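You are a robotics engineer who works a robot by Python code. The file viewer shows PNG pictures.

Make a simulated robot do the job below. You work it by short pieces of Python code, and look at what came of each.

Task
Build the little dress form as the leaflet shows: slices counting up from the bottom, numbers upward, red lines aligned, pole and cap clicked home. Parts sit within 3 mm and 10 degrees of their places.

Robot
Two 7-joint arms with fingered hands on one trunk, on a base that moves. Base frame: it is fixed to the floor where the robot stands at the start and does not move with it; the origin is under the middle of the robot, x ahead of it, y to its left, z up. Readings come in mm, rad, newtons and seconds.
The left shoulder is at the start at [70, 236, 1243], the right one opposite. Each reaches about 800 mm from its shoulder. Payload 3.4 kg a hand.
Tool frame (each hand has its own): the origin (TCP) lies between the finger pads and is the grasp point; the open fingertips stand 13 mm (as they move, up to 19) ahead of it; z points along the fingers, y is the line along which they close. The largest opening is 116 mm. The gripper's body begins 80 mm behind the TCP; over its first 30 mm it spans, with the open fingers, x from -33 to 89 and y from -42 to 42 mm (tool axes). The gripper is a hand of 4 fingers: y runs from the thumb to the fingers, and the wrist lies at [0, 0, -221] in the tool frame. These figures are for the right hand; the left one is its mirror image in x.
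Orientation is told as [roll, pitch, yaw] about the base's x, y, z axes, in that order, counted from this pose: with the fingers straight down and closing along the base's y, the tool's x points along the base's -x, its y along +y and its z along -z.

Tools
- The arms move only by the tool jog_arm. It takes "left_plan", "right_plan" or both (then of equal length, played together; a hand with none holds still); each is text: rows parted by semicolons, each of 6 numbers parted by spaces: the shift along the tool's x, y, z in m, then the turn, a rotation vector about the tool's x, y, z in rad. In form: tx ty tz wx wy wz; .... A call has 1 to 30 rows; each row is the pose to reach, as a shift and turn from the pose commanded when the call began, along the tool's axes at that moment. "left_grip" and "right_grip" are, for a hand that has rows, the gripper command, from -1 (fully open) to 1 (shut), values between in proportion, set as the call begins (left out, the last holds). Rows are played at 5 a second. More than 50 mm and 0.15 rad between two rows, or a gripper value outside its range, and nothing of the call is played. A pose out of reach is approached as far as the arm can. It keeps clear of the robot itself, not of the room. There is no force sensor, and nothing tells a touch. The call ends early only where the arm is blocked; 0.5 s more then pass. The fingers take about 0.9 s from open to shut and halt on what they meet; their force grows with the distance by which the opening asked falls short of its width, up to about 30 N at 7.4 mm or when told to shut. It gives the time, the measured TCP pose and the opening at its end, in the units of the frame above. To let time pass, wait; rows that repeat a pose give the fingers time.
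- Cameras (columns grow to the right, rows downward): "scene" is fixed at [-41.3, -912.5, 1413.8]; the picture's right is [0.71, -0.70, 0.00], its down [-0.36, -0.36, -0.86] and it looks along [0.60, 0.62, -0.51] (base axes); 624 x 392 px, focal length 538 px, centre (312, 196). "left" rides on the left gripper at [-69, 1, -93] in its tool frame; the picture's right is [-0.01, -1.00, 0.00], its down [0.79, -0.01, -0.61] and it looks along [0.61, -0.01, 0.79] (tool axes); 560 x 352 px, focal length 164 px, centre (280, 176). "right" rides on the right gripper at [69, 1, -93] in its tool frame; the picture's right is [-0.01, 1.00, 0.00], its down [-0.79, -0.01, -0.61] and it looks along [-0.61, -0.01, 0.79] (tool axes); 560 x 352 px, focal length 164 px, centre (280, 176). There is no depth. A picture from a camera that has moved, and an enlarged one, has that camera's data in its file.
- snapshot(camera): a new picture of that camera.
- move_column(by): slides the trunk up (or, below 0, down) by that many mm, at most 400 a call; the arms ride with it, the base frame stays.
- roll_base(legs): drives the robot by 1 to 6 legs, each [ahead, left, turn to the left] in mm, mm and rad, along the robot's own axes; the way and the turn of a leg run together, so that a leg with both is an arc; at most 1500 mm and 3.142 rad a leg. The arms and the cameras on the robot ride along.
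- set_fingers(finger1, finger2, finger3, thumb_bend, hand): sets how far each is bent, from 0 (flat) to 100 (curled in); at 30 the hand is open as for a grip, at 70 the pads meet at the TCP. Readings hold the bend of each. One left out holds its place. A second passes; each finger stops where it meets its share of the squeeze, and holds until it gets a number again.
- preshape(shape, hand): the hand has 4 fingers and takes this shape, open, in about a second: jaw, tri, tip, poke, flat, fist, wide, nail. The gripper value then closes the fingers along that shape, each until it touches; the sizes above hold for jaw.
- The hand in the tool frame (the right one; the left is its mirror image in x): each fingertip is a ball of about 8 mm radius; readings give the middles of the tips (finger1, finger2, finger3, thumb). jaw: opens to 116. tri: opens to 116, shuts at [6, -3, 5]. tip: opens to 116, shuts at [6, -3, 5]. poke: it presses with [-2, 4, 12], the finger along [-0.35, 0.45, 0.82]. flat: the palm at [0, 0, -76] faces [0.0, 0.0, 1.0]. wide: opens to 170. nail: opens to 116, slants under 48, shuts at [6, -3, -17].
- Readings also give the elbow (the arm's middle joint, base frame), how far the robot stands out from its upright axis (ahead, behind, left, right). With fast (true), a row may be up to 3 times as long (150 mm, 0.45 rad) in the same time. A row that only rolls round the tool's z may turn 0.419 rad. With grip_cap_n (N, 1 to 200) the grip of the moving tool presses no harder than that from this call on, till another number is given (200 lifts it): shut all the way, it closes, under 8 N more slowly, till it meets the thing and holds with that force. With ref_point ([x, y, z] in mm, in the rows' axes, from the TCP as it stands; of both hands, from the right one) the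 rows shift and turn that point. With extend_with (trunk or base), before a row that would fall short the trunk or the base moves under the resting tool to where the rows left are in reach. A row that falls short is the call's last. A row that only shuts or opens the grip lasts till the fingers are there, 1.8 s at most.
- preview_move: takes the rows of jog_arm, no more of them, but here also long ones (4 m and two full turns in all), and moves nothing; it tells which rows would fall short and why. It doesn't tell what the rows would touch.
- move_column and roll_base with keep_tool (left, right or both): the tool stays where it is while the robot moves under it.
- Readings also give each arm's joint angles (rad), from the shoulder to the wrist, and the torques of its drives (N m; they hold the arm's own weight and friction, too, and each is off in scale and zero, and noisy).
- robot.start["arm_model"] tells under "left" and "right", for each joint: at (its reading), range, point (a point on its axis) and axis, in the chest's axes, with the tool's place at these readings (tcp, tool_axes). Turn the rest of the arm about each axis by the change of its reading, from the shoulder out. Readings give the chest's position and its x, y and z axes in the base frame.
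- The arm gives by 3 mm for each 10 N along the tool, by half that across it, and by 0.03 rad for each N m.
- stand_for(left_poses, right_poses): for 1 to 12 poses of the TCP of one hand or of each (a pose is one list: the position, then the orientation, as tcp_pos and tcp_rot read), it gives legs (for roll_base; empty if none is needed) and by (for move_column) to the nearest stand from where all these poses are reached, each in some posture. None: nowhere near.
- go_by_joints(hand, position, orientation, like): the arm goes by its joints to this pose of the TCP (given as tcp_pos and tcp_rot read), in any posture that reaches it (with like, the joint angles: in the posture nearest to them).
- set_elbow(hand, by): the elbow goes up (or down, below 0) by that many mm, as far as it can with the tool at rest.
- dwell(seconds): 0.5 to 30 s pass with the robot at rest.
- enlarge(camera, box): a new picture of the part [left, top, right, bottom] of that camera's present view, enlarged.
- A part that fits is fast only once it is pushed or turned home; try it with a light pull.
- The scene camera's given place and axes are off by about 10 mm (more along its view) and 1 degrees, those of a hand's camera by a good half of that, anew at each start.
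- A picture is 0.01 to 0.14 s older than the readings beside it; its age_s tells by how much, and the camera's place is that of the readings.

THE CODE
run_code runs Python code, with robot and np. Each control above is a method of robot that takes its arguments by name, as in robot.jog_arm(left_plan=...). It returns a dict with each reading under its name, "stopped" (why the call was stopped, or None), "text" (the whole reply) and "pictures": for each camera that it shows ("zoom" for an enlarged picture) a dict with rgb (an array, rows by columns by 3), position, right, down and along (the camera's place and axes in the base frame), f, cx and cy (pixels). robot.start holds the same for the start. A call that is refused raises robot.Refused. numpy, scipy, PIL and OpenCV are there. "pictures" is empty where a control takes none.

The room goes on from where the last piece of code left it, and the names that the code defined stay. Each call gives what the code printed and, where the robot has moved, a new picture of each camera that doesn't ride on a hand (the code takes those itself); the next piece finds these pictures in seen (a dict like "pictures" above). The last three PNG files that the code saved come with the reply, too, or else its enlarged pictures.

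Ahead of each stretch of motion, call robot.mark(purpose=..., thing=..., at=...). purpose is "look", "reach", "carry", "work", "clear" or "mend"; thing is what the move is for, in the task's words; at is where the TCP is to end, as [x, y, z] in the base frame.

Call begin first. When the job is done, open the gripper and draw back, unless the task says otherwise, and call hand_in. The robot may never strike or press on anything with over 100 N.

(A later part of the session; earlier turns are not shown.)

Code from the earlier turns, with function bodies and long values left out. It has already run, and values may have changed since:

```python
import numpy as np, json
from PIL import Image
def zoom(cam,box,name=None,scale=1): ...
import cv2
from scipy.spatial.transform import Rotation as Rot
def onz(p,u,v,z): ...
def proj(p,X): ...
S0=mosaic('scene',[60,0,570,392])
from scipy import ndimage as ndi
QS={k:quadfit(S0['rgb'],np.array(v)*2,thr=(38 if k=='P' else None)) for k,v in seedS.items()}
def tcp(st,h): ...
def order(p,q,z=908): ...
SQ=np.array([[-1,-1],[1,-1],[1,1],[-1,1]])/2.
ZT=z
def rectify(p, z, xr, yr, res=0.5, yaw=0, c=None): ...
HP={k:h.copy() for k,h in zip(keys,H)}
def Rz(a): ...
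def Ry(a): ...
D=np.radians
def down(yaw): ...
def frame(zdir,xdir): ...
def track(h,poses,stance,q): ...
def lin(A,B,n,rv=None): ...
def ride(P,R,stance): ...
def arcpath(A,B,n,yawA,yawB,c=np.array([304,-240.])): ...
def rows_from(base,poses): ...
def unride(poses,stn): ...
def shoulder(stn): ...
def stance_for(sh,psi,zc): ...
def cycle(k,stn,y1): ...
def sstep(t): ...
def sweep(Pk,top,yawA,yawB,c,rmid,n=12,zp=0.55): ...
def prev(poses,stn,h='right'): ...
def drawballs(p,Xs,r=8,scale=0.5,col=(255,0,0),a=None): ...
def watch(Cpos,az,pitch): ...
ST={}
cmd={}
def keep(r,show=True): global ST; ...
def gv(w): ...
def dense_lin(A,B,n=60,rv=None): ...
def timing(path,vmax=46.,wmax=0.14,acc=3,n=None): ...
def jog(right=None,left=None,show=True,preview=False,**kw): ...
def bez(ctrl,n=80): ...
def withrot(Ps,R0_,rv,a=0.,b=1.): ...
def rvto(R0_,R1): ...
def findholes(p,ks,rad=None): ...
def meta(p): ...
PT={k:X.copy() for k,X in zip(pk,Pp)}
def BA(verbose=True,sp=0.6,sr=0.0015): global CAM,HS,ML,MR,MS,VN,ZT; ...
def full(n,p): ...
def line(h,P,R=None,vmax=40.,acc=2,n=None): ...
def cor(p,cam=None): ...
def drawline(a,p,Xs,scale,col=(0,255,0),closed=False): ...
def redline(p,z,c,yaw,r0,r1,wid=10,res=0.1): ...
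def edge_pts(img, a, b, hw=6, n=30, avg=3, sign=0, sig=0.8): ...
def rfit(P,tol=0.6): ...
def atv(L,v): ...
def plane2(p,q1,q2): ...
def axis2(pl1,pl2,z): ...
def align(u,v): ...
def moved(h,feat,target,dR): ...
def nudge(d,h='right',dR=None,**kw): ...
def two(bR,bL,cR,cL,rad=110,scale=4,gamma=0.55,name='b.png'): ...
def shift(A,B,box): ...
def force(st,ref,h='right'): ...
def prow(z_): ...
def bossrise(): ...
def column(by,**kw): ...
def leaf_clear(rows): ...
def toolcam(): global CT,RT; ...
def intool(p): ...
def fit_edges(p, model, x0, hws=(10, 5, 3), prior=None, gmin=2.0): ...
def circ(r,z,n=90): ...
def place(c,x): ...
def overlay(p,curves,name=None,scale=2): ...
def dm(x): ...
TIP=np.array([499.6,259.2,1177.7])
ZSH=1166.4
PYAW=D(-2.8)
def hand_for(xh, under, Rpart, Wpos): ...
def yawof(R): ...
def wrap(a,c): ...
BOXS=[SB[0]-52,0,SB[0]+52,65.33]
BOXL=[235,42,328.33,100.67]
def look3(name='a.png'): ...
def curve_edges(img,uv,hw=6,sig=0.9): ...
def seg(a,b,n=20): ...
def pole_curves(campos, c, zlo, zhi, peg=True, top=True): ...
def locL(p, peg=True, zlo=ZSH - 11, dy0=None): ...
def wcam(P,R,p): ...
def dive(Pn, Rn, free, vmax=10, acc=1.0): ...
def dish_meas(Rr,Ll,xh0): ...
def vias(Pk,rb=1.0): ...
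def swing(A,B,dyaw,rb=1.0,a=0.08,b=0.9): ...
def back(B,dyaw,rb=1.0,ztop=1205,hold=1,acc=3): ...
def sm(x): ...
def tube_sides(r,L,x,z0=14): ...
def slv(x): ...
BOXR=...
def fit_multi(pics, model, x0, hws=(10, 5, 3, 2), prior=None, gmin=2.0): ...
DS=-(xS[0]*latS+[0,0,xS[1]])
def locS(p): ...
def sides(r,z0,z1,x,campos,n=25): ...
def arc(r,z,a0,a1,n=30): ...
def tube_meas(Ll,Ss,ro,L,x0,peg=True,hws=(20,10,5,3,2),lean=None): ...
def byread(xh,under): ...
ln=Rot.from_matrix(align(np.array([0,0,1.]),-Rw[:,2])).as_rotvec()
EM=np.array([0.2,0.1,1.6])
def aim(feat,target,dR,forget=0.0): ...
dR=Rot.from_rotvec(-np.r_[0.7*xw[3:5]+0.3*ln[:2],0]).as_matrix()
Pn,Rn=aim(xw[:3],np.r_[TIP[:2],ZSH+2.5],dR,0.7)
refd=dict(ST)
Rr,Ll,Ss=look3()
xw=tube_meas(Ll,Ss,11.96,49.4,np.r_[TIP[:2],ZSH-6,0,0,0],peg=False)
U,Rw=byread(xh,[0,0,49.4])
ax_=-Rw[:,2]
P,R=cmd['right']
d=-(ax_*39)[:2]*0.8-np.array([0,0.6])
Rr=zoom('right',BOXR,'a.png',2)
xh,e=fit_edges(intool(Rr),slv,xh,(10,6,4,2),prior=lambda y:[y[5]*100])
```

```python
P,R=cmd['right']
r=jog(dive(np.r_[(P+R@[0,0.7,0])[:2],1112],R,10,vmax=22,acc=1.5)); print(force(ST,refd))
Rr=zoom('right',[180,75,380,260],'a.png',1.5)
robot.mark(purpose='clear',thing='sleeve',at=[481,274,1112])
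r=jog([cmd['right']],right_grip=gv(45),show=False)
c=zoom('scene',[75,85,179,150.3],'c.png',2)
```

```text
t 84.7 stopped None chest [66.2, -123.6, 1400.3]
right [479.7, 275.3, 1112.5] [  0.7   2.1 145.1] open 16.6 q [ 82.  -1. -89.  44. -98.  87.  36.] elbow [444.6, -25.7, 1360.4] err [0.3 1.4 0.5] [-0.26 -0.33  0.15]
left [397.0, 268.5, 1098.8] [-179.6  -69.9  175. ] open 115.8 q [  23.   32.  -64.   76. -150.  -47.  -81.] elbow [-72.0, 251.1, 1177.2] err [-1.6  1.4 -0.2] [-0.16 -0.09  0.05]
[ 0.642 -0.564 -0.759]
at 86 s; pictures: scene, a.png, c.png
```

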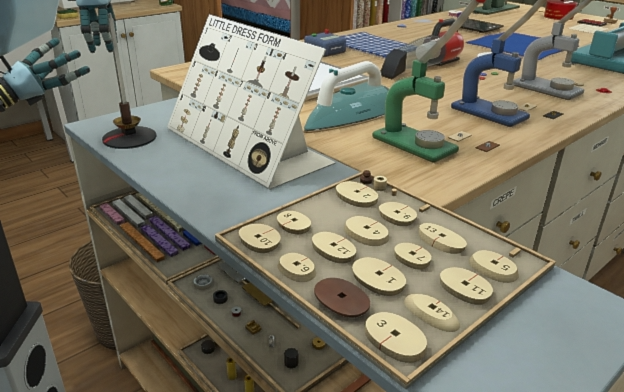

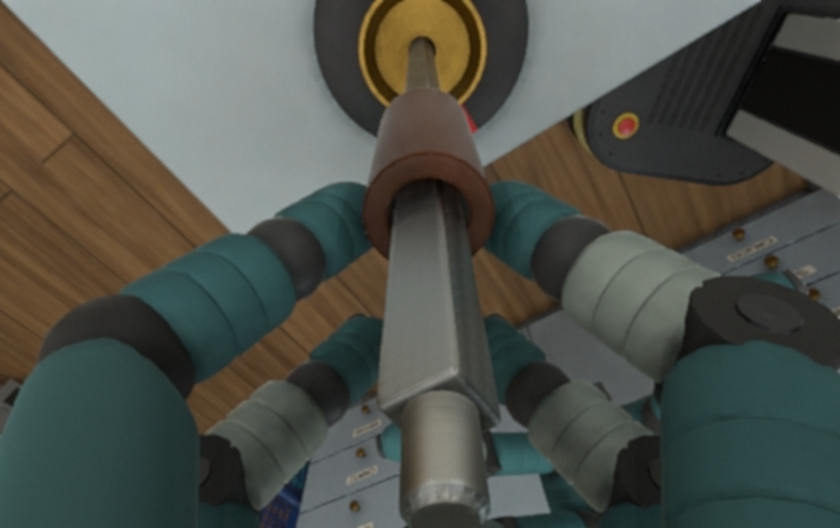

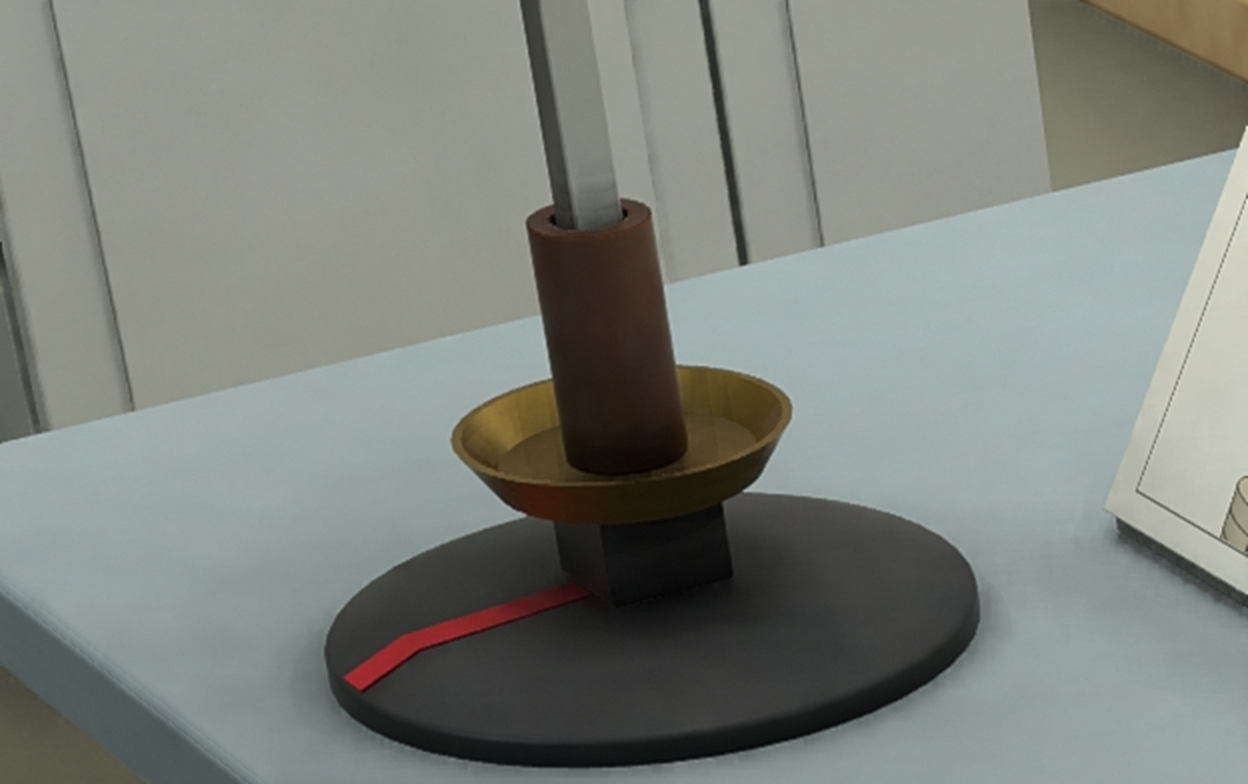

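```python
s0=full('S',S0); TY=D(-2.7)
q=order(s0,QS['P'],ZT); Wp=np.array([onz(s0,*c,ZT) for c in q]); print('plate hole',Wp.mean(0),np.linalg.norm(Wp-np.roll(Wp,1,0),axis=1))
HP['P']=np.r_[Wp.mean(0)[:2],TY]
TH=np.linspace(0,2*np.pi,120,endpoint=False)
def fourier(c,th=TH):
    n=len(c)//2; return c[0]+sum(c[2*i-1]*np.cos(i*th)+c[2*i]*np.sin(i*th) for i in range(1,n+1))
def ffit(th,r,n=8):
    A=np.c_[np.ones_like(th),np.array([f(i*th) for i in range(1,n+1) for f in (np.cos,np.sin)]).T]; w=np.ones(len(th))
    for _ in range(8):
        c=np.linalg.lstsq(A*w[:,None],r*w,rcond=None)[0]; w=1/np.sqrt(1+((A@c-r)/0.15)**2)
    return c
OUT={}; guess={1:(32,46),2:(32,46),3:(31,44),4:(29,41),5:(25,35),6:(23,31),7:(24,32),8:(26,34),9:(28,37),10:(31,40),11:(30,41),12:(27,43),13:(23,46),14:(18,30),'P':(32,46)}
img=rectify(s0,ZT,(340,800),(-740,-220),0.4).copy()
for k,(b,a_) in guess.items():
    c=HP[k][:2]; r=1/np.sqrt((np.cos(TH)/b)**2+(np.sin(TH)/a_)**2)
    for hw in (5,2.5,1.2):
        s=np.arange(-hw,hw+.01,0.1); rr=r[:,None]+s
        W=np.stack([c[0]+rr*np.cos(TH+TY)[:,None],c[1]+rr*np.sin(TH+TY)[:,None],np.full(rr.shape,ZT)],-1); uv=(proj(s0,W)-0.5).astype(np.float32)
        v=cv2.remap(s0['rgb'],uv[...,0],uv[...,1],cv2.INTER_CUBIC).astype(float)
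        g=ndi.gaussian_filter1d(v,2.5,axis=1,order=1,mode='nearest'); m=np.linalg.norm(g,axis=2) if k=='P' else -g[...,:2].sum(2)
        cf=ffit(TH,rr[np.arange(len(TH)),m.argmax(1)],4 if hw==5 else 8); r=fourier(cf)
    OUT[k]=cf; xy=np.c_[r*np.cos(TH),r*np.sin(TH)]
    W=xy@Rz(TY)[:2,:2].T+c; cv2.polylines(img,[np.round(np.c_[(-220-W[:,1])/0.4,(800-W[:,0])/0.4]).astype(np.int32)],True,(0,255,0),1)
    print(k,'x',xy[:,0].min().round(1),xy[:,0].max().round(1),'y',xy[:,1].min().round(1),xy[:,1].max().round(1))
Image.fromarray(img[200:1080,80:1250]).save('a.png')
```

```text
plate hole [ 425.897 -516.769  899.899] [10.509 10.477 10.589 10.48 ]
1 x -33.5 29.8 y -45.8 45.8
2 x -34.2 30.0 y -46.1 46.2
3 x -29.4 32.4 y -44.5 44.5
4 x -29.2 28.1 y -41.3 41.2
5 x -25.0 25.4 y -35.5 35.5
6 x -22.1 23.0 y -31.1 31.1
7 x -22.8 24.3 y -32.1 32.1
8 x -27.2 24.1 y -34.1 34.2
9 x -25.2 31.7 y -37.1 37.1
10 x -26.0 35.0 y -40.0 40.0
11 x -26.8 32.2 y -41.2 41.3
12 x -26.6 27.3 y -43.2 43.1
13 x -22.2 23.2 y -46.2 46.0
14 x -18.1 17.0 y -31.0 32.1
P x -32.1 31.8 y -45.9 45.8
at 86 s; pictures: a.png
```

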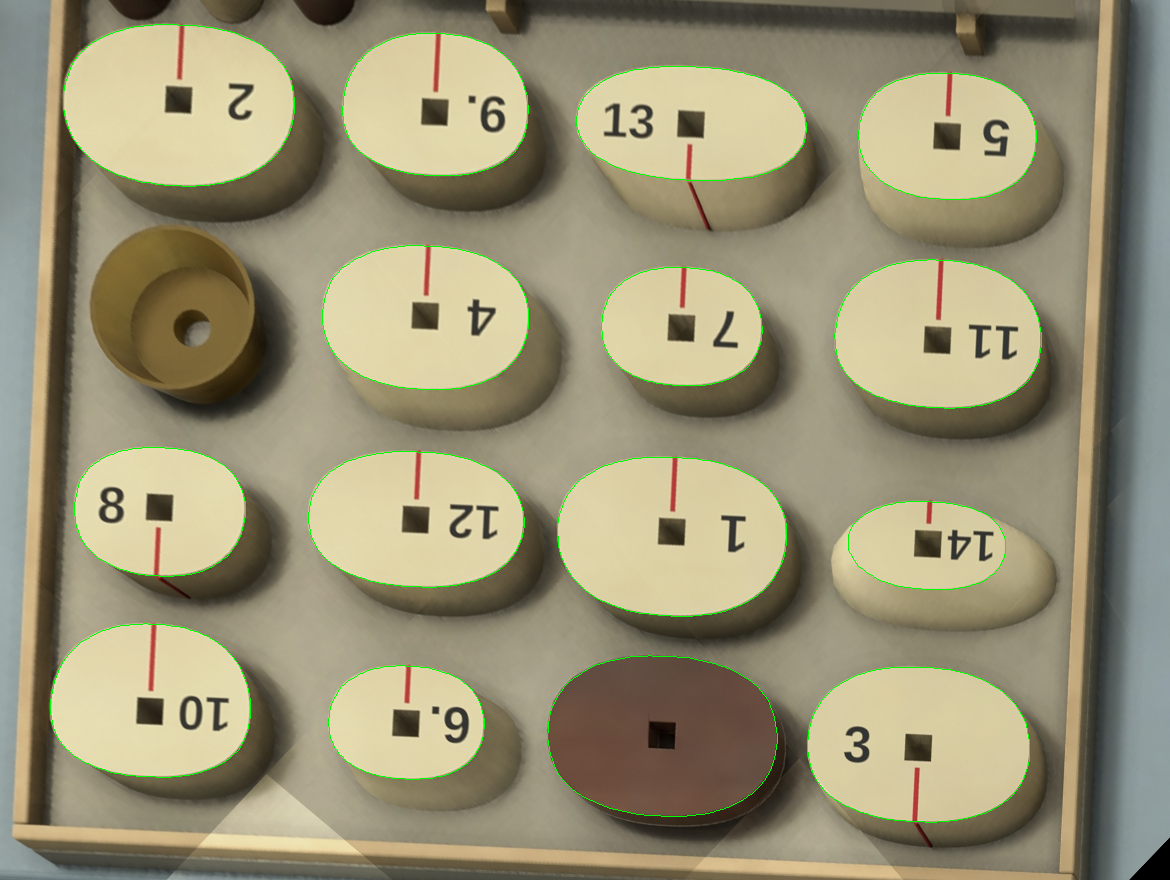

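```python
from scipy.spatial import cKDTree
TURN={k:(0 if k in (3,8,13,'P') else 1) for k in OUT}   # 1: red line points away in the tray
THD=np.linspace(0,2*np.pi,720,endpoint=False)
def rad_top(k,th=THD): return fourier(OUT[k],th)
def rad_bot(k,th=THD):
    if k=='P': return rad_top(k,th)
    if k==1: return rad_top(1,th)*0.975
    j=k-1; return fourier(OUT[j],th+np.pi*(TURN[j]!=TURN[k]))
def poly(k,r): return np.c_[r*np.cos(THD+TY),r*np.sin(THD+TY)]+HP[k][:2]
def cloud(k):
    zs=np.linspace(894,900,4) if k=='P' else np.linspace(888,900,7); out=[]
    for z_ in zs:
        f=(z_-888)/12; out.append(np.c_[poly(k,rad_bot(k)*(1-f)+rad_top(k)*f),np.full(720,z_)])
    return np.vstack(out)
TREE={k:cKDTree(cloud(k)) for k in OUT}
ex,ey=Rz(TY)[:2,0],Rz(TY)[:2,1]; NL=PT['trayNL'][:2]
rimin=[np.linspace(NL+6*ex,NL+6*ex-429*ey,900),np.linspace(NL-6*ey,NL-6*ey+375*ex,900),np.linspace(NL-423*ey,NL-423*ey+375*ex,900)]
rim=np.vstack([np.c_[r_+d_*o,np.full(900,893.4)] for r_,d_ in zip(rimin,(-ex,ey,-ey)) for o in (0,2,4,6)])
blocks=np.vstack([np.c_[np.linspace(c_-12*ex,c_+12*ex,30),np.full(30,894.)] for c_ in (np.array([735.2,-451.]),np.array([726.5,-637.]))])
TREE['rim']=cKDTree(np.vstack([rim,blocks]))
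TREE['small']=cKDTree(np.vstack([circ(13,z_)+np.r_[c_,0] for c_ in ((741,-332.1),(742.5,-294.5)) for z_ in (890,897,904,909)]))
SEQ=['P']+list(range(1,15))
def clear_of(k,B4):
    own=TREE[k].query(B4)[0].min()-8
    oth=min(TREE[j].query(B4+[0,0,dz])[0].min()-8 for j in SEQ[SEQ.index(k)+1:]+['rim','small'] for dz in (0,3))
    return min(own,TREE[k].query(B4+[0,0,3])[0].min()-8),oth
def balls(k,yaw,off,w,z_=897.2):
    R=down(yaw); return np.r_[HP[k][:2],z_]+np.array([[sx*19+off[0],sy*(w/2+8)+off[1],0] for sx in (1,-1) for sy in (1,-1)])@R.T
def contact_w(k,yaw,off):
    R=down(yaw); ys=np.arange(70,5,-0.25); o=[]
    for sx in (1,-1):
        for sy in (1,-1):
            B_=np.r_[HP[k][:2],897.2]+np.c_[np.full(len(ys),sx*19+off[0]),sy*ys,0*ys]@R.T; d,i=TREE[k].query(B_); j=np.argmax(d<8)
            n=R.T@(B_[j]-TREE[k].data[i[j]])/d[j]; o.append((sy*ys[j],np.degrees(np.arccos(abs(n[1])))))
    return np.array(o)
GR={}
for k in SEQ:
    s=''
    for nm,yaw in (('short',TY+D(90)),('long',TY)):
        xy=(poly(k,rad_top(k))-HP[k][:2])@down(yaw)[:2,:2]; mid=(xy.max(0)+xy.min(0))/2; cw=contact_w(k,yaw,[mid[0],0]); w0=(cw[0,0]+cw[2,0]-cw[1,0]-cw[3,0])/2-16; y0=cw[:,0].mean()
        best=max(((min(min(clear_of(k,balls(k,yaw,[mid[0],y0+dy],w0+dw))),5)-0.05*abs(dy)-0.01*dw,dy,dw) for dy in np.arange(-3,3.1,0.5) for dw in np.arange(3,16,1.)))
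        off=np.array([mid[0],y0+best[1]]); w=w0+best[2]; GR[k,nm]=(yaw,off,w,w0)
        s+='  %s: w0 %.0f open %.0f dy %.1f clear %s angle %.0f |'%(nm,w0,w,best[1],np.round(clear_of(k,balls(k,yaw,off,w)),1),cw[:,1].max())
    print(k,s)
```

```text
P   short: w0 60 open 63 dy -2.5 clear [-1.3 -1.7] angle 14 |  long: w0 82 open 88 dy 0.0 clear [2.4 2.2] angle 31 |
1   short: w0 59 open 70 dy 0.0 clear [ 5.1 11.5] angle 14 |  long: w0 81 open 90 dy 0.0 clear [3.2 3. ] angle 33 |
2   short: w0 60 open 68 dy 0.0 clear [3.6 3.4] angle 15 |  long: w0 82 open 85 dy -1.5 clear [-0.9 -1.1] angle 33 |
3   short: w0 59 open 62 dy -2.0 clear [-0.6 -0.3] angle 16 |  long: w0 79 open 82 dy 1.5 clear [-0.5 -0.2] angle 33 |
4   short: w0 55 open 65 dy 0.0 clear [4.5 5. ] angle 16 |  long: w0 73 open 86 dy 0.0 clear [ 5.2 14.9] angle 34 |
5   short: w0 48 open 59 dy 0.0 clear [4.8 5. ] angle 29 |  long: w0 63 open 72 dy 0.0 clear [3.  3.2] angle 43 |
6   short: w0 41 open 48 dy 0.0 clear [3. 3.] angle 21 |  long: w0 52 open 66 dy 0.0 clear [ 5.  15.9] angle 47 |
7   short: w0 41 open 53 dy 0.0 clear [ 5.2 14.7] angle 21 |  long: w0 50 open 64 dy 0.0 clear [ 5.2 16.4] angle 41 |
8   short: w0 45 open 55 dy 0.0 clear [4.1 4.1] angle 20 |  long: w0 56 open 70 dy 0.0 clear [5.  4.7] angle 38 |
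9   short: w0 51 open 58 dy 0.0 clear [2.6 2.4] angle 28 |  long: w0 62 open 78 dy 0.0 clear [5.1 6.4] angle 39 |
10   short: w0 56 open 60 dy 0.0 clear [1.2 1.2] angle 28 |  long: w0 69 open 77 dy -0.5 clear [1.4 1.6] angle 38 |
11   short: w0 55 open 66 dy 0.0 clear [ 5.  16.3] angle 18 |  long: w0 72 open 76 dy 0.0 clear [1.2 1.1] angle 34 |
12   short: w0 52 open 63 dy 0.0 clear [ 5.  77.5] angle 28 |  long: w0 73 open 87 dy 0.0 clear [ 5.3 97. ] angle 39 |
13   short: w0 45 open 57 dy 0.0 clear [ 5.3 54.8] angle 27 |  long: w0 73 open 88 dy 0.0 clear [ 4.9 33.1] angle 47 |
14   short: w0 35 open 47 dy 0.0 clear [ 5.1 28.3] angle 27 |  long: w0 56 open 71 dy 0.0 clear [3.2 3.7] angle 66 |
at 86 s; pictures: none, as the robot has not moved
```

```python
def bestgrip(k,yaw,offx=0.0):
    xy=(poly(k,rad_top(k))-HP[k][:2])@down(yaw)[:2,:2]; mid=(xy.max(0)+xy.min(0))/2; ox=mid[0]+offx
    cw=contact_w(k,yaw,[ox,0]); y0=cw[:,0].mean(); w0=(cw[0,0]+cw[2,0]-cw[1,0]-cw[3,0])/2-16
    best=max(((min(min(clear_of(k,balls(k,yaw,[ox,y0+dy],w0+dw))),5)-0.05*abs(dy)-0.01*dw,dy,dw) for dy in np.arange(-3,3.1,1) for dw in np.arange(4,26,1.5)))
    off=np.array([ox,y0+best[1]]); w=w0+best[2]
    return (yaw,off,w,w0),clear_of(k,balls(k,yaw,off,w)),cw
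for k in ('P',3,10):
    for a_ in range(0,180,15):
        g,cl,cw=bestgrip(k,TY+D(a_)); print(k,a_,'open %.0f w0 %.0f'%(g[2],g[3]),g[1].round(1),np.round(cl,1),cw[:,0].round(),cw[:,1].round())
```

```text
P 0 open 87 w0 82 [ 0.2 -0.1] [2.2 2.4] [ 49. -49.  49. -49.] [30. 30. 31. 30.]
P 15 open 104 w0 79 [ 0.2 -3.1] [ 6.4 -0.2] [ 45. -50.  50. -45.] [40. 24. 24. 39.]
P 30 open 79 w0 74 [ 0.2 -1.1] [-3.4 -3.6] [ 40. -50.  50. -40.] [44. 19. 19. 43.]
P 45 open 80 w0 69 [0.2 3. ] [-3.3 -3.8] [ 36. -48.  48. -36.] [38. 12. 12. 37.]
P 60 open 89 w0 64 [ 0.2 -1. ] [ 6.1 -0.9] [ 35. -45.  45. -35.] [30.  9.  9. 30.]
P 75 open 71 w0 61 [0.1 3.1] [-0.9 -3.8] [ 36. -41.  42. -36.] [20.  9.  9. 20.]
P 90 open 64 w0 60 [ 0.1 -2.9] [-1.3 -1.7] [ 38. -38.  38. -38.] [14. 14. 14. 14.]
P 105 open 71 w0 61 [0.  3.2] [-0.9 -3.8] [ 42. -36.  36. -41.] [10. 21. 21.  9.]
P 120 open 89 w0 64 [ 0.  -0.8] [ 6.3 -1. ] [ 45. -35.  35. -45.] [ 8. 30. 30.  9.]
P 135 open 82 w0 69 [-0.   3.2] [-2.5 -3.8] [ 48. -36.  37. -48.] [13. 39. 38. 12.]
P 150 open 78 w0 74 [-0.   0.2] [-3.  -3.7] [ 50. -40.  40. -50.] [20. 42. 41. 18.]
P 165 open 104 w0 79 [-0.1  3.1] [ 6.2 -0.4] [ 50. -45.  45. -50.] [22. 41. 39. 24.]
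3 0 open 83 w0 79 [-1.5  1.9] [-0.5 -0.2] [ 48. -48.  47. -47.] [33. 32. 33. 33.]
3 15 open 84 w0 77 [-1.4  2.7] [-2.2 -2.3] [ 44. -50.  49. -44.] [43. 24. 25. 41.]
3 30 open 78 w0 72 [-1.  -0.8] [-2.5 -2.9] [ 38. -50.  48. -40.] [45. 19. 21. 42.]
3 45 open 92 w0 67 [-0.7  1.9] [ 3.7 -2.1] [ 34. -48.  47. -37.] [40. 15. 14. 38.]
3 60 open 88 w0 62 [-0.4  0.6] [ 5.6 -0.7] [ 32. -45.  43. -36.] [30. 12.  9. 31.]
3 75 open 65 w0 60 [-0.1 -4.5] [-3.1 -3.6] [ 34. -42.  39. -37.] [21. 12. 10. 21.]
3 90 open 64 w0 59 [-0.  -4.6] [-0.4 -0.5] [ 36. -39.  36. -39.] [16. 15. 16. 15.]
3 105 open 65 w0 60 [ 0.1 -4.6] [-3.3 -3.6] [ 39. -37.  33. -42.] [11. 21. 22. 12.]
3 120 open 85 w0 63 [0.3 1.7] [ 3.1 -0.5] [ 44. -36.  32. -45.] [10. 30. 31. 12.]
3 135 open 89 w0 67 [0.6 0.9] [ 3.3 -3.2] [ 47. -37.  34. -48.] [13. 39. 41. 15.]
3 150 open 79 w0 72 [ 1.  -1.7] [-2.7 -2.9] [ 49. -40.  38. -50.] [20. 42. 46. 19.]
3 165 open 81 w0 77 [ 1.3 -2.4] [-2.3 -2. ] [ 49. -44.  44. -50.] [25. 40. 41. 24.]
10 0 open 76 w0 69 [-4.5  0. ] [1.3 1.6] [ 44. -44.  41. -41.] [28. 27. 38. 37.]
10 15 open 77 w0 67 [-4.  -3.9] [0.4 0.4] [ 40. -45.  42. -40.] [39. 29. 35. 41.]
10 30 open 77 w0 64 [-3.1 -3.9] [-0.  -0.1] [ 34. -45.  42. -39.] [43. 29. 34. 42.]
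10 45 open 66 w0 61 [-2.  -2.7] [-3.2 -3.2] [ 30. -44.  41. -38.] [41. 29. 19. 42.]
10 60 open 83 w0 58 [-1.1 -0.4] [ 5.5 -3. ] [ 28. -43.  38. -37.] [31. 27. 11. 36.]
10 75 open 65 w0 56 [-0.4 -6.9] [-1.8 -1.8] [ 30. -42.  35. -38.] [22. 26. 10. 29.]
10 90 open 61 w0 56 [ 0. -5.] [1.3 1.4] [ 32. -40.  32. -40.] [14. 28. 16. 27.]
10 105 open 63 w0 56 [ 0.4 -5.9] [-1.7 -2. ] [ 35. -38.  30. -42.] [11. 29. 22. 26.]
10 120 open 83 w0 58 [ 1.1 -0.4] [ 5.6 -2.9] [ 39. -37.  28. -44.] [12. 36. 31. 26.]
10 135 open 66 w0 61 [ 2.1 -2.7] [-3.1 -3.2] [ 41. -38.  30. -44.] [18. 40. 41. 28.]
10 150 open 72 w0 64 [ 3.2 -1.8] [-0.1 -0. ] [ 42. -39.  34. -45.] [32. 43. 43. 28.]
10 165 open 77 w0 67 [4.1 1.2] [-0.  -0.1] [ 42. -40.  40. -45.] [36. 41. 38. 29.]
at 86 s; pictures: none, as the robot has not moved
```

```python
BOXH=[175,88,385,220]
THK={k:(6.0 if k=='P' else 12.0) for k in OUT}
def outline(cf,z_=0.,th=TH): r=fourier(cf,th); return np.c_[-r*np.cos(th),r*np.sin(th),np.full(len(th),float(z_))]
def sqedges(s,z_,n=12):
    c=np.c_[SQ*s,np.full(4,float(z_))]; return [seg(c[i]+(c[(i+1)%4]-c[i])*0.12,c[i]+(c[(i+1)%4]-c[i])*0.88,n) for i in range(4)]
def unhidden(p,c,x):
    # drop outline points that the fingers hide or touch
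    W=place(c,x); T=np.array(ST['right_fingertips']); ok=np.ones(len(W),bool); o=p['position']
    for t in T:
        for s in np.linspace(0,1,7):
            f=t+s*np.array([0,np.sign(t[1])*(30-0.33*abs(t[1])),-42]); d=W-o; u=np.clip(((f-o)@d.T)/(d*d).sum(1),0,1)
            ok&=np.linalg.norm(o+d*u[:,None]-f,axis=1)>10.5
    idx=np.where(ok)[0]; runs=np.split(idx,np.where(np.diff(idx)>1)[0]+1)
    return [c[r_] for r_ in runs if len(r_)>=3]
def draw(p,cs,scale=2,a=None):
    if a is None: a=cv2.resize(p['rgb'],None,fx=scale,fy=scale,interpolation=cv2.INTER_CUBIC)
    for c in cs: drawline(a,p,c,scale)
    return a
MOD={}
def on_tray(k,name='a.png',refine=True):
    # pose of part k, lying level, in the tool frame
    p=intool(zoom('right',BOXH)); Pm,Rm=tcp(ST,'right'); base=Rm.T@down(TY); t0=Rm.T@(np.r_[HP[k][:2],ZT]-Pm)
    full6=lambda y:np.r_[y[:3],Rot.from_matrix(base@Rz(y[3])).as_rotvec()]
    cf=OUT[k]; cs=unhidden(p,outline(cf),full6(np.r_[t0,0]))+sqedges(10.75,0)
    y,e=fit_edges(p,lambda y:[place(c,full6(y)) for c in cs],np.r_[t0,0],(14,8,4,2),prior=lambda y:[(y[2]-t0[2])/3]); x=full6(y)
    if refine:
        ths=[np.arctan2(c[:,1],-c[:,0]) for c in cs[:-4]]
        c2,e2=fit_edges(p,lambda c:[place(outline(c,0,t),x) for t in ths],cf,(2.5,2),prior=lambda c:(c-cf)/0.15); MOD[k]=c2
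    Image.fromarray(draw(p,[place(c,x) for c in cs])).save(name)
    W=Pm+Rm@x[:3]; print('on tray',k,'tool',x[:3].round(2),'yaw off',np.degrees(y[3]).round(2),'world less map',(W-np.r_[HP[k][:2],ZT]).round(2),'fit',round(e,2))
    return x
def in_hand(k,x0,p=None,hws=(14,8,4,2),hole=True):
    p=intool(zoom('right',BOXH) if p is None else p); cs=unhidden(p,outline(MOD[k]),x0)+(sqedges(10.75,0) if hole else [])
    x,e=fit_edges(p,lambda y:[place(c,y) for c in cs],x0,hws); Rp=Rot.from_rotvec(x[3:]).as_matrix()
    print('in hand',k,x[:3].round(2),'tilt',np.degrees(Rp[:2,2]).round(2),'yaw',np.degrees(np.arctan2(Rp[1,0],Rp[0,0])).round(2),'fit',round(e,2))
    return x,draw(p,[place(c,x) for c in cs],1.5)
ZG=902.2
def grasp_pose(k,nm,zg=ZG):
    yaw,off,w,w0=GR[k,nm]; R=down(yaw); return np.r_[HP[k][:2],zg]+R@np.r_[off,0]-np.array([-0.5,0,0]),R,w
def reach(k,nm,lift=0.,rb=1.0,zg=ZG,go=True):
    G,R,w=grasp_pose(k,nm,zg); y0=wrap(yawof(cmd['right'][1]),D(170))
    rows=back((G+[0,0,lift],R),GR[k,nm][0]-y0,rb,hold=0); lc=leaf_clear(rows); t=jog(rows,preview=True) if len(rows)<=30 else 'too many rows'
    print('reach',k,len(rows),'rows, leaflet',round(lc),t.split('right fingertips')[0].strip()[:300])
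    if go and lc>25 and 'every row' in t:
        robot.mark(purpose='reach',thing=name_of(k),at=[float(v) for v in (G+[0,0,lift]).round()])
        jog(rows,right_grip=gv(w)); return True
    return False
def name_of(k): return 'plate' if k=='P' else 'slice %s'%k
for rb in (1.0,1.15,1.3): reach('P','long',14,rb,go=False)
```

```text
reach P 26 rows, leaflet 49 every row is in reach
reach P 27 rows, leaflet 31 every row is in reach
reach P 29 rows, leaflet 28 every row is in reach
at 86 s; pictures: scene
```

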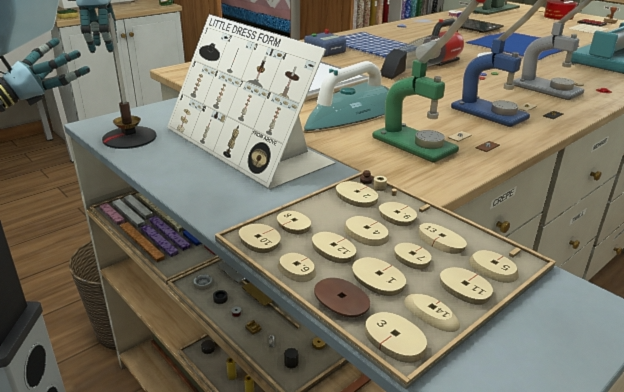

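```python
def place_yaw(k,nm): return GR[k,nm][0]-TY+PYAW+np.pi*(TURN[k] if k!='P' else 1)
def reach(k,nm,lift=0.,rb=1.0,zg=ZG,go=True):
    G,R,w=grasp_pose(k,nm,zg); y0=wrap(yawof(cmd['right'][1]),D(170))
    rows=back((G+[0,0,lift],R),GR[k,nm][0]-y0,rb,hold=0); lc=leaf_clear(rows); t=jog(rows,preview=True) if len(rows)<=30 else 'too many rows'
    yp=place_yaw(k,nm); sw=timing(swing((G,R),(TIP+[0,0,20],down(yp)),yp-GR[k,nm][0],rb),n=15,acc=0.01)
    t2=jog(rows[2::3]+[(G,R)]+sw+[(np.r_[TIP[:2],1110],down(yp))],preview=True)
    print('reach',k,len(rows),'rows, leaflet',round(lc),t.split('right fingertips')[0].strip()[:300],'| round trip:',t2.split('right fingertips')[0].strip()[:300])
    if go and lc>25 and 'every row' in t and 'every row' in t2:
        robot.mark(purpose='reach',thing=name_of(k),at=[float(v) for v in (G+[0,0,lift]).round()])
        jog(rows,right_grip=gv(w)); return True
    return False
if reach('P','long',14,1.0): xt=on_tray('P')
```

```text
reach P 26 rows, leaflet 49 every row is in reach | round trip: every row is in reach
t 92.3 stopped None chest [64.8, -128.0, 1403.3]
right [427.6, -514.9, 917.0] [ 0.   0.  -2.5] open 88.5 q [  59.  118. -146.  103.  -77.    6.  102.] elbow [382.4, -491.0, 1440.5] err [1.4 1.9 0.8] [-0.   -0.    0.24]
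left [397.6, 266.0, 1098.5] [-179.7  -70.1  175.4] open 115.8 q [  23.   32.  -64.   75. -151.  -48.  -81.] elbow [-69.8, 251.8, 1182.6] err [-1.  -1.1 -0.5] [-0.08  0.08  0.23]
on tray P tool [ 0.43 -0.86 17.35] yaw off -0.07 world less map [ 1.23  1.03 -0.25] fit 0.27
at 92 s; pictures: scene, a.png
```

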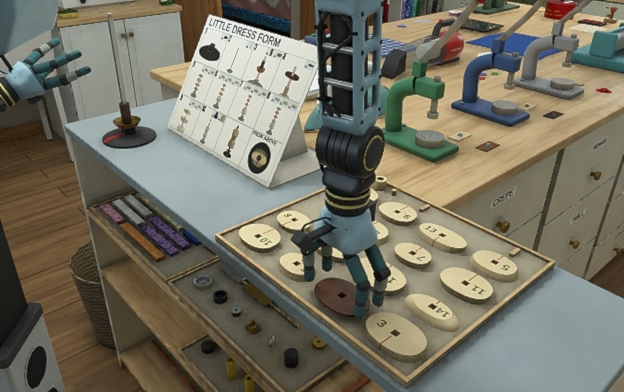

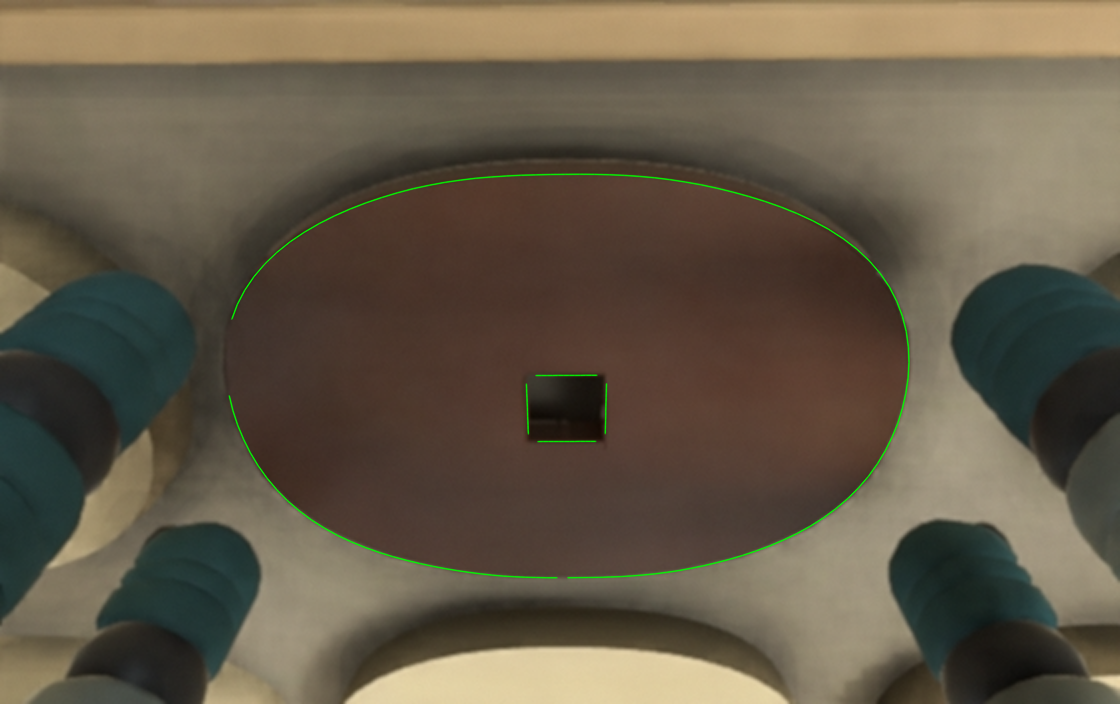

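```python
def settle(k,nm,xt,ztop=2.3):
    P,R=cmd['right']; off=GR[k,nm][1]; Pn=P+R@np.r_[xt[0]+off[0],xt[1]+off[1],xt[2]-ztop]
    robot.mark(purpose='reach',thing=name_of(k),at=[float(v) for v in Pn.round()])
    jog(dive(Pn,R,4,vmax=8))
settle('P','long',xt)
xt=on_tray('P'); print(ST['right_fingertips'])
bx=proj(dict(cor(S0,'scene'),f=538.5,cx=312,cy=196),np.r_[HP['P'][:2],900])
b=zoom('scene',[bx[0]-52,bx[1]-35,bx[0]+52,bx[1]+30.3],'b.png',2)
```

```text
t 94.7 stopped None chest [65.8, -127.1, 1404.3]
right [426.6, -516.4, 901.3] [ 0.1  0.  -2.5] open 88.5 q [  52.  108. -148.   99.   70.    4.  -37.] elbow [419.9, -476.5, 1423.2] err [1.  1.3 0.2] [ 0.11 -0.01  0.24]
left [397.7, 265.7, 1098.4] [-179.7  -70.1  175.4] open 115.8 q [  23.   32.  -64.   75. -151.  -48.  -81.] elbow [-68.7, 247.8, 1179.3] err [-0.9 -1.4 -0.6] [-0.08  0.08  0.23]
on tray P tool [0.25 0.38 1.96] yaw off -0.06 world less map [ 0.47  0.76 -0.56] fit 0.26
[[19.0, 51.0, 4.9], [-18.5, 52.5, 4.5], [-18.8, -52.2, 4.4], [17.7, -50.9, 4.9]]
at 95 s; pictures: scene, a.png, b.png
```

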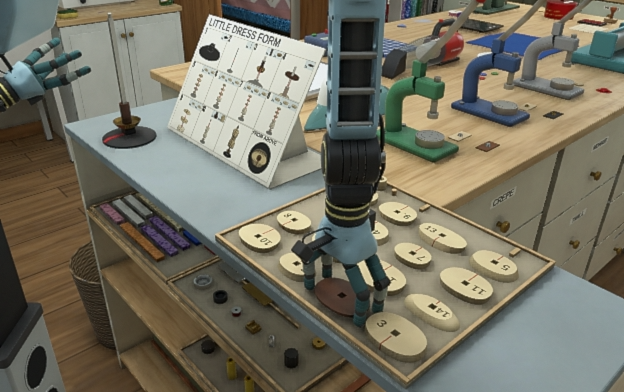

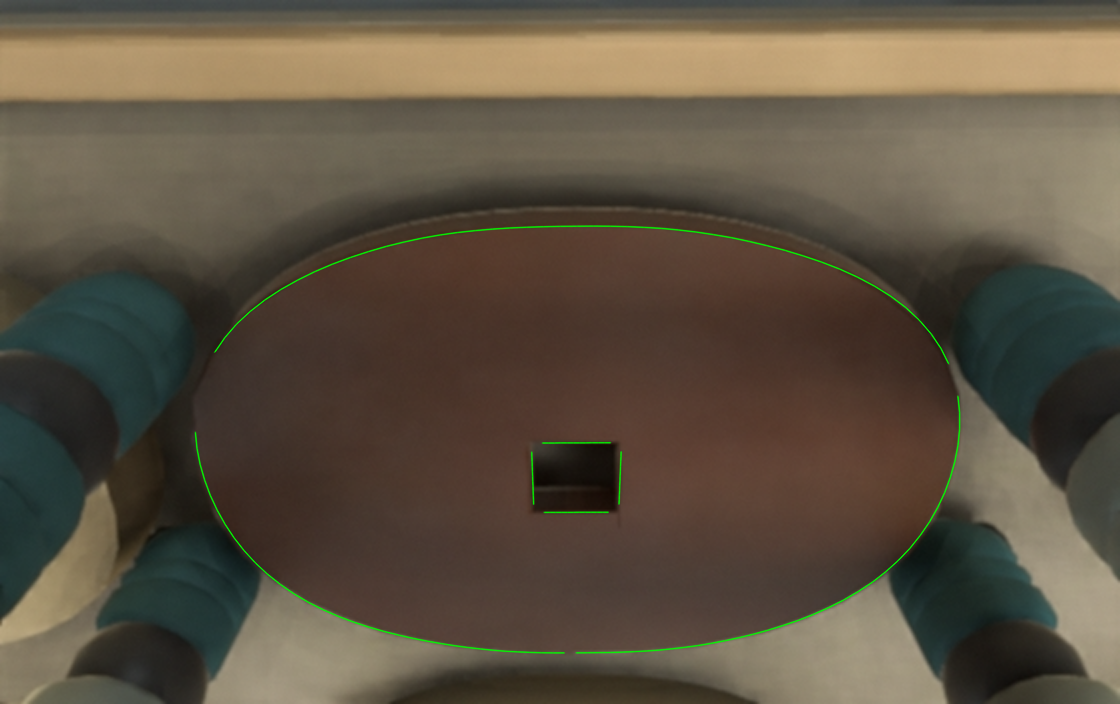

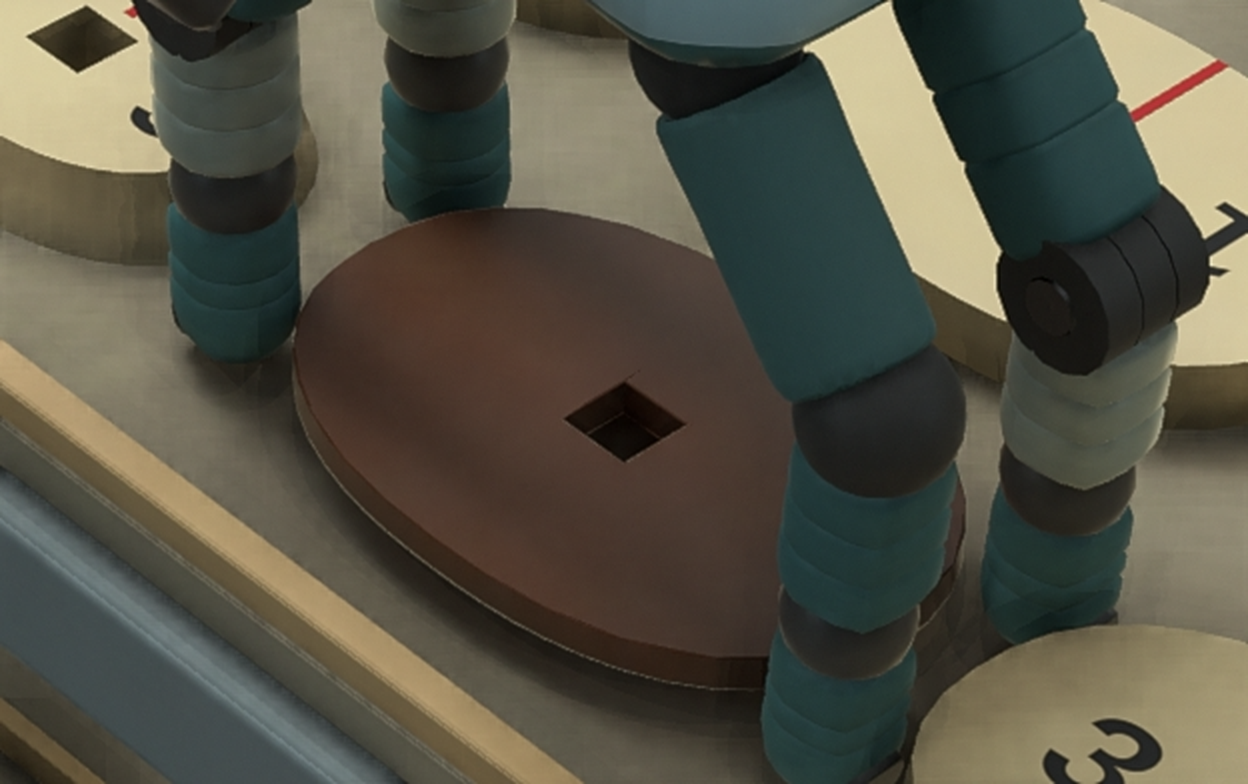

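```python
import inspect
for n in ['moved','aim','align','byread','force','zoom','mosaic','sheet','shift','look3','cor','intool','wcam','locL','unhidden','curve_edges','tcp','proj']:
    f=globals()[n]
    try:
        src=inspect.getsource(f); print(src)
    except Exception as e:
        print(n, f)
print(BOXR,BOXL,BOXS,BOXH,ZG,DS)
for k in list(range(1,15))+['P']:
    o=outline(OUT[k]); print(k,'x',o[:,0].min().round(1),o[:,0].max().round(1),'y',o[:,1].min().round(1),o[:,1].max().round(1), GR.get((k,'short')))
```

```text
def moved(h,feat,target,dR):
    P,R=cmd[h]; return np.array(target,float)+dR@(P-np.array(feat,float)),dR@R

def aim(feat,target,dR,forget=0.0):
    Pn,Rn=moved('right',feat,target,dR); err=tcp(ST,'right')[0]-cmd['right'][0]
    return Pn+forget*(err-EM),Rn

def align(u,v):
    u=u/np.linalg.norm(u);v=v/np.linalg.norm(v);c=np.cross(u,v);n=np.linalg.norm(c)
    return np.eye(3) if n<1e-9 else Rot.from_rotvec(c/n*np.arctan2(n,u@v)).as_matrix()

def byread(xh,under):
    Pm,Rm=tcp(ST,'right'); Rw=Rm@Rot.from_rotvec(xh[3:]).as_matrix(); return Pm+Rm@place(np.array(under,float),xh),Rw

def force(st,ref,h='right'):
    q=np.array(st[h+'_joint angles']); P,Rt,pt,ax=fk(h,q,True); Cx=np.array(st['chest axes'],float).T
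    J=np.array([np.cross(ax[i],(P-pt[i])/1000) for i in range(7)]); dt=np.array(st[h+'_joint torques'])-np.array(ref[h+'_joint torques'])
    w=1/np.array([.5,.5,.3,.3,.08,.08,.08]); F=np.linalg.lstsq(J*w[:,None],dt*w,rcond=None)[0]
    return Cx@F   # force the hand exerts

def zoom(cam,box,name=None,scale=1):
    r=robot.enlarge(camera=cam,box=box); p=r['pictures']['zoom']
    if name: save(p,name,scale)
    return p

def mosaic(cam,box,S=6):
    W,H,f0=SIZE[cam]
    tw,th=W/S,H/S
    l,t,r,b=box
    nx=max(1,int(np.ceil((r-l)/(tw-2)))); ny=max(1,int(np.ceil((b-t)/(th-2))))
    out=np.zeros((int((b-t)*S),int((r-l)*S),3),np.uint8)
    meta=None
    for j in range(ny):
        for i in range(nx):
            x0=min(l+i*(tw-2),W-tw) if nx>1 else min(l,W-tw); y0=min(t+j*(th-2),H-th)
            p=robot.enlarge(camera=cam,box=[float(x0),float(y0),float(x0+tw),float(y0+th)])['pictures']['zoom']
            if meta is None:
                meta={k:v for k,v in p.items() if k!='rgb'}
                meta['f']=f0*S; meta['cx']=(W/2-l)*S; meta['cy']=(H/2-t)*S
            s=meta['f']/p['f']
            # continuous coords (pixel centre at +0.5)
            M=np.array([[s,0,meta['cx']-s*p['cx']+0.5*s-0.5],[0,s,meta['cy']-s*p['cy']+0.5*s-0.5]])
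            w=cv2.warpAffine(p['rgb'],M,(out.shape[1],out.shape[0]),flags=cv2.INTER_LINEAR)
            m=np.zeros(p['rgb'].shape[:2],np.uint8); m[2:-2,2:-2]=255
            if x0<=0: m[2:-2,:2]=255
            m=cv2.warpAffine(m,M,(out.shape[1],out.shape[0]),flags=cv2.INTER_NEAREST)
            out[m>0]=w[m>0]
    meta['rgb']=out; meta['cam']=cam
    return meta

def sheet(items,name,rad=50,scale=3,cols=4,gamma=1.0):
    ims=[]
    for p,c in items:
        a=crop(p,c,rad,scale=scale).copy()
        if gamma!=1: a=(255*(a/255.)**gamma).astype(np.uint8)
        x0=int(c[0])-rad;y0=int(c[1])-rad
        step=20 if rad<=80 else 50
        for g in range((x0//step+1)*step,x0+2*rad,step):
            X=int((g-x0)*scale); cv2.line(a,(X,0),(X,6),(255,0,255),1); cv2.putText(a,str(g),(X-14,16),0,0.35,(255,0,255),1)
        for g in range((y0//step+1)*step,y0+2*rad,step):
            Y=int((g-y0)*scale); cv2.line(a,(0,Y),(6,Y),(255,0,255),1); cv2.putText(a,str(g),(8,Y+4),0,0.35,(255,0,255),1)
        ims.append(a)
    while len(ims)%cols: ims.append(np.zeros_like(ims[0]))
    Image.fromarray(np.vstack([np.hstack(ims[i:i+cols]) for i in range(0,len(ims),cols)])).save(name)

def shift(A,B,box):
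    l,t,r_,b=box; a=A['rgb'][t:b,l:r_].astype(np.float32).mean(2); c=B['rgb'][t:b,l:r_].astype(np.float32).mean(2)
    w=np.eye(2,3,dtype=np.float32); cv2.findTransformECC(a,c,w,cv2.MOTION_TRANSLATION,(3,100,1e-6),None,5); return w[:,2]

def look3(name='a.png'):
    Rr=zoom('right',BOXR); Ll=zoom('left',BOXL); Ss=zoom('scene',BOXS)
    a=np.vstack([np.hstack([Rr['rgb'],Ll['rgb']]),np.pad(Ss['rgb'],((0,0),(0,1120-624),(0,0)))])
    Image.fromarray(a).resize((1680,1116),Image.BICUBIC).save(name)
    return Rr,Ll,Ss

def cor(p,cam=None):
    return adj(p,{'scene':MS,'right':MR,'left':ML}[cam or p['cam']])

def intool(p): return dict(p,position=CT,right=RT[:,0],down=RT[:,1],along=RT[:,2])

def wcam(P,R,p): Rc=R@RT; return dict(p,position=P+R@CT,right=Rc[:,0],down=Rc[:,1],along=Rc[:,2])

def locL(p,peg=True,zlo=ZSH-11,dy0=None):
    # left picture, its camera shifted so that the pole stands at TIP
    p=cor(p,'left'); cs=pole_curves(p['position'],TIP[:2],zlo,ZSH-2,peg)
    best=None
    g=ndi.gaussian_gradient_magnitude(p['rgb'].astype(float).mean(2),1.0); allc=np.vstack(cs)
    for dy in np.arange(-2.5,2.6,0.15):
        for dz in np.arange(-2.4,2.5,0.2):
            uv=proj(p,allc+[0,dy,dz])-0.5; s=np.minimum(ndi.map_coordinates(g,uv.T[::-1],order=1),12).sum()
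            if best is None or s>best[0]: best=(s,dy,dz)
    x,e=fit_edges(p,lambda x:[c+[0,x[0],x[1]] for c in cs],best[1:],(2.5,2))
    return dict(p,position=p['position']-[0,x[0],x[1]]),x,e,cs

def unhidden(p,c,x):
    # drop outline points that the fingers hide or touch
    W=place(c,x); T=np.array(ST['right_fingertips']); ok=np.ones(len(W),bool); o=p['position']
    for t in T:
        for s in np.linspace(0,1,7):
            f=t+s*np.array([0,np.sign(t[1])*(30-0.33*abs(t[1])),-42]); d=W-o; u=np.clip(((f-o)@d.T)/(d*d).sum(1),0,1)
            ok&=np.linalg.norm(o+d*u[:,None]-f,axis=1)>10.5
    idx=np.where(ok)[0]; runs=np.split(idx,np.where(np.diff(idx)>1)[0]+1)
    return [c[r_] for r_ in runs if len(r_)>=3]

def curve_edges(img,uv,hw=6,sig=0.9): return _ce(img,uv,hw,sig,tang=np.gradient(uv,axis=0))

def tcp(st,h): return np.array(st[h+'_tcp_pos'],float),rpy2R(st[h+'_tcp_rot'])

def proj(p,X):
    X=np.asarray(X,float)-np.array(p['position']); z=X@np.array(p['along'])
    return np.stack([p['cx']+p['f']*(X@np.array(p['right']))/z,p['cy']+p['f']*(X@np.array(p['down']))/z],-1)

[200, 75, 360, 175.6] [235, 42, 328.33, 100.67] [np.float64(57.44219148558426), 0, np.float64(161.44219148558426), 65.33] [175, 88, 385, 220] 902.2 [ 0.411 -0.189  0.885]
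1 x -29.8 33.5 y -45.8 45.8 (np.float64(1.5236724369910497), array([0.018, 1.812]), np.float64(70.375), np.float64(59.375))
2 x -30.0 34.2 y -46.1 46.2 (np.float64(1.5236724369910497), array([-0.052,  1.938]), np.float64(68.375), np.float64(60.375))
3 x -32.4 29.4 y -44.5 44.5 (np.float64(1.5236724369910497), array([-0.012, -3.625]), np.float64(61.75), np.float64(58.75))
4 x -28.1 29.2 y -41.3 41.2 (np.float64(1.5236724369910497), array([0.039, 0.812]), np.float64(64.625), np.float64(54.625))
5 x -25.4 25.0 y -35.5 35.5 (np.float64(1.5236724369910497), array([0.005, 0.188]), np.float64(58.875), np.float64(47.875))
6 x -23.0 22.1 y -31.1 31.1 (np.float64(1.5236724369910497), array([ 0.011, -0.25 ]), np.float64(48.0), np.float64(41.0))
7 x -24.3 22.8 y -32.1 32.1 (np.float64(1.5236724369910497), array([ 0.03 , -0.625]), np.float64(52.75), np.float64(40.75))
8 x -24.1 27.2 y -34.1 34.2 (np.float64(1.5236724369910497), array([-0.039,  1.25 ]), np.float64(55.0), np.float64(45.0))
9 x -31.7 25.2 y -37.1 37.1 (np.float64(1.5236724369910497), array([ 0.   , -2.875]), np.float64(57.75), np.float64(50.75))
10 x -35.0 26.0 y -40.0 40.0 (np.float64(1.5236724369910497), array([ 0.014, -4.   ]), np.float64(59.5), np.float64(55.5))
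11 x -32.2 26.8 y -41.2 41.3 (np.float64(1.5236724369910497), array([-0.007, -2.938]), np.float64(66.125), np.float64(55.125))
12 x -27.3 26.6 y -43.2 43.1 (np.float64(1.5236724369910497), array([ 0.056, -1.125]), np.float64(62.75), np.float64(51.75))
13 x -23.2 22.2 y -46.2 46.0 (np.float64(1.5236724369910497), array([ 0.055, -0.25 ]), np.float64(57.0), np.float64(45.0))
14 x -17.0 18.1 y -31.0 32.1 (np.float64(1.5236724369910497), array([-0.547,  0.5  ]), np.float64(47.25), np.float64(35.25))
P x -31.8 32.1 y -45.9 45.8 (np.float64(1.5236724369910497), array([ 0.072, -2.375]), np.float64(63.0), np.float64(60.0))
at 95 s; pictures: none, as the robot has not moved
```

```python
robot.mark(purpose='reach',thing='plate',at=[float(v) for v in cmd['right'][0].round()])
jog([cmd['right']],right_grip=1.0,grip_cap_n=12)
print(ST['right_fingertips'])
xh,img=in_hand('P',xt); Image.fromarray(img).save('a.png')
k='P'; yp=place_yaw('P','long'); Rpart=down(PYAW+np.pi)
B=hand_for(xh,[0,0,6],Rpart,TIP+[0,0,7])
print(B[0],np.degrees(yawof(B[1])))
for rb in (1.0,1.15,1.3):
    rows=timing(swing(cmd['right'],B,yp-yawof(cmd['right'][1]),rb),vmax=46,wmax=0.145)
    print(rb,len(rows),round(leaf_clear(rows)),jog(rows,preview=True)[:300] if len(rows)<=30 else '')
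```

```text
t 95.7 stopped None chest [65.7, -127.1, 1404.2]
right [426.4, -516.6, 901.8] [ 0.  -0.1 -2.6] open 74.2 q [  52.  108. -148.   99.   70.    4.  -37.] elbow [422.8, -474.3, 1425.9] err [0.8 1.1 0.7] [-0.   -0.06  0.12]
left [397.6, 265.9, 1098.5] [-179.7  -70.1  175.4] open 115.8 q [  23.   32.  -64.   75. -151.  -48.  -81.] elbow [-68.7, 247.8, 1179.3] err [-1.  -1.2 -0.5] [-0.08  0.08  0.23]
[[18.9, 46.2, 5.2], [-18.7, 45.8, 5.1], [-18.1, -45.2, 5.1], [18.9, -44.6, 4.0]]
in hand P [ 0.7  -0.57  0.74] tilt [-6.4  -0.72] yaw 0.25 fit 0.23
[ 499.093  259.179 1189.868] 177.53136651040674
1.0 29 54 right hand would fall short: row 25, 26, 27, 28, 29 (row 25: joint 1, 2 at its end (1 is at the shoulder); short by 32.0 mm and 0.122 rad; another posture of the arm reaches the last pose; with extend_with the robot looks for a place from which the rows are in reach)
right fingertips at the last pos
1.15 29 36 right hand would fall short: row 25, 26, 27, 28, 29 (row 25: joint 1, 2 at its end (1 is at the shoulder); short by 37.0 mm and 0.14 rad; another posture of the arm reaches the last pose; with extend_with the robot looks for a place from which the rows are in reach)
right fingertips at the last pose
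1.3 29 29 right hand would fall short: row 24, 25, 26, 27, 28, 29 (row 24: joint 1, 2 at its end (1 is at the shoulder); short by 5.0 mm and 0.017 rad; another posture of the arm reaches the last pose; with extend_with the robot looks for a place from which the rows are in reach)
right fingertips at the last
at 96 s; pictures: scene, a.png
```

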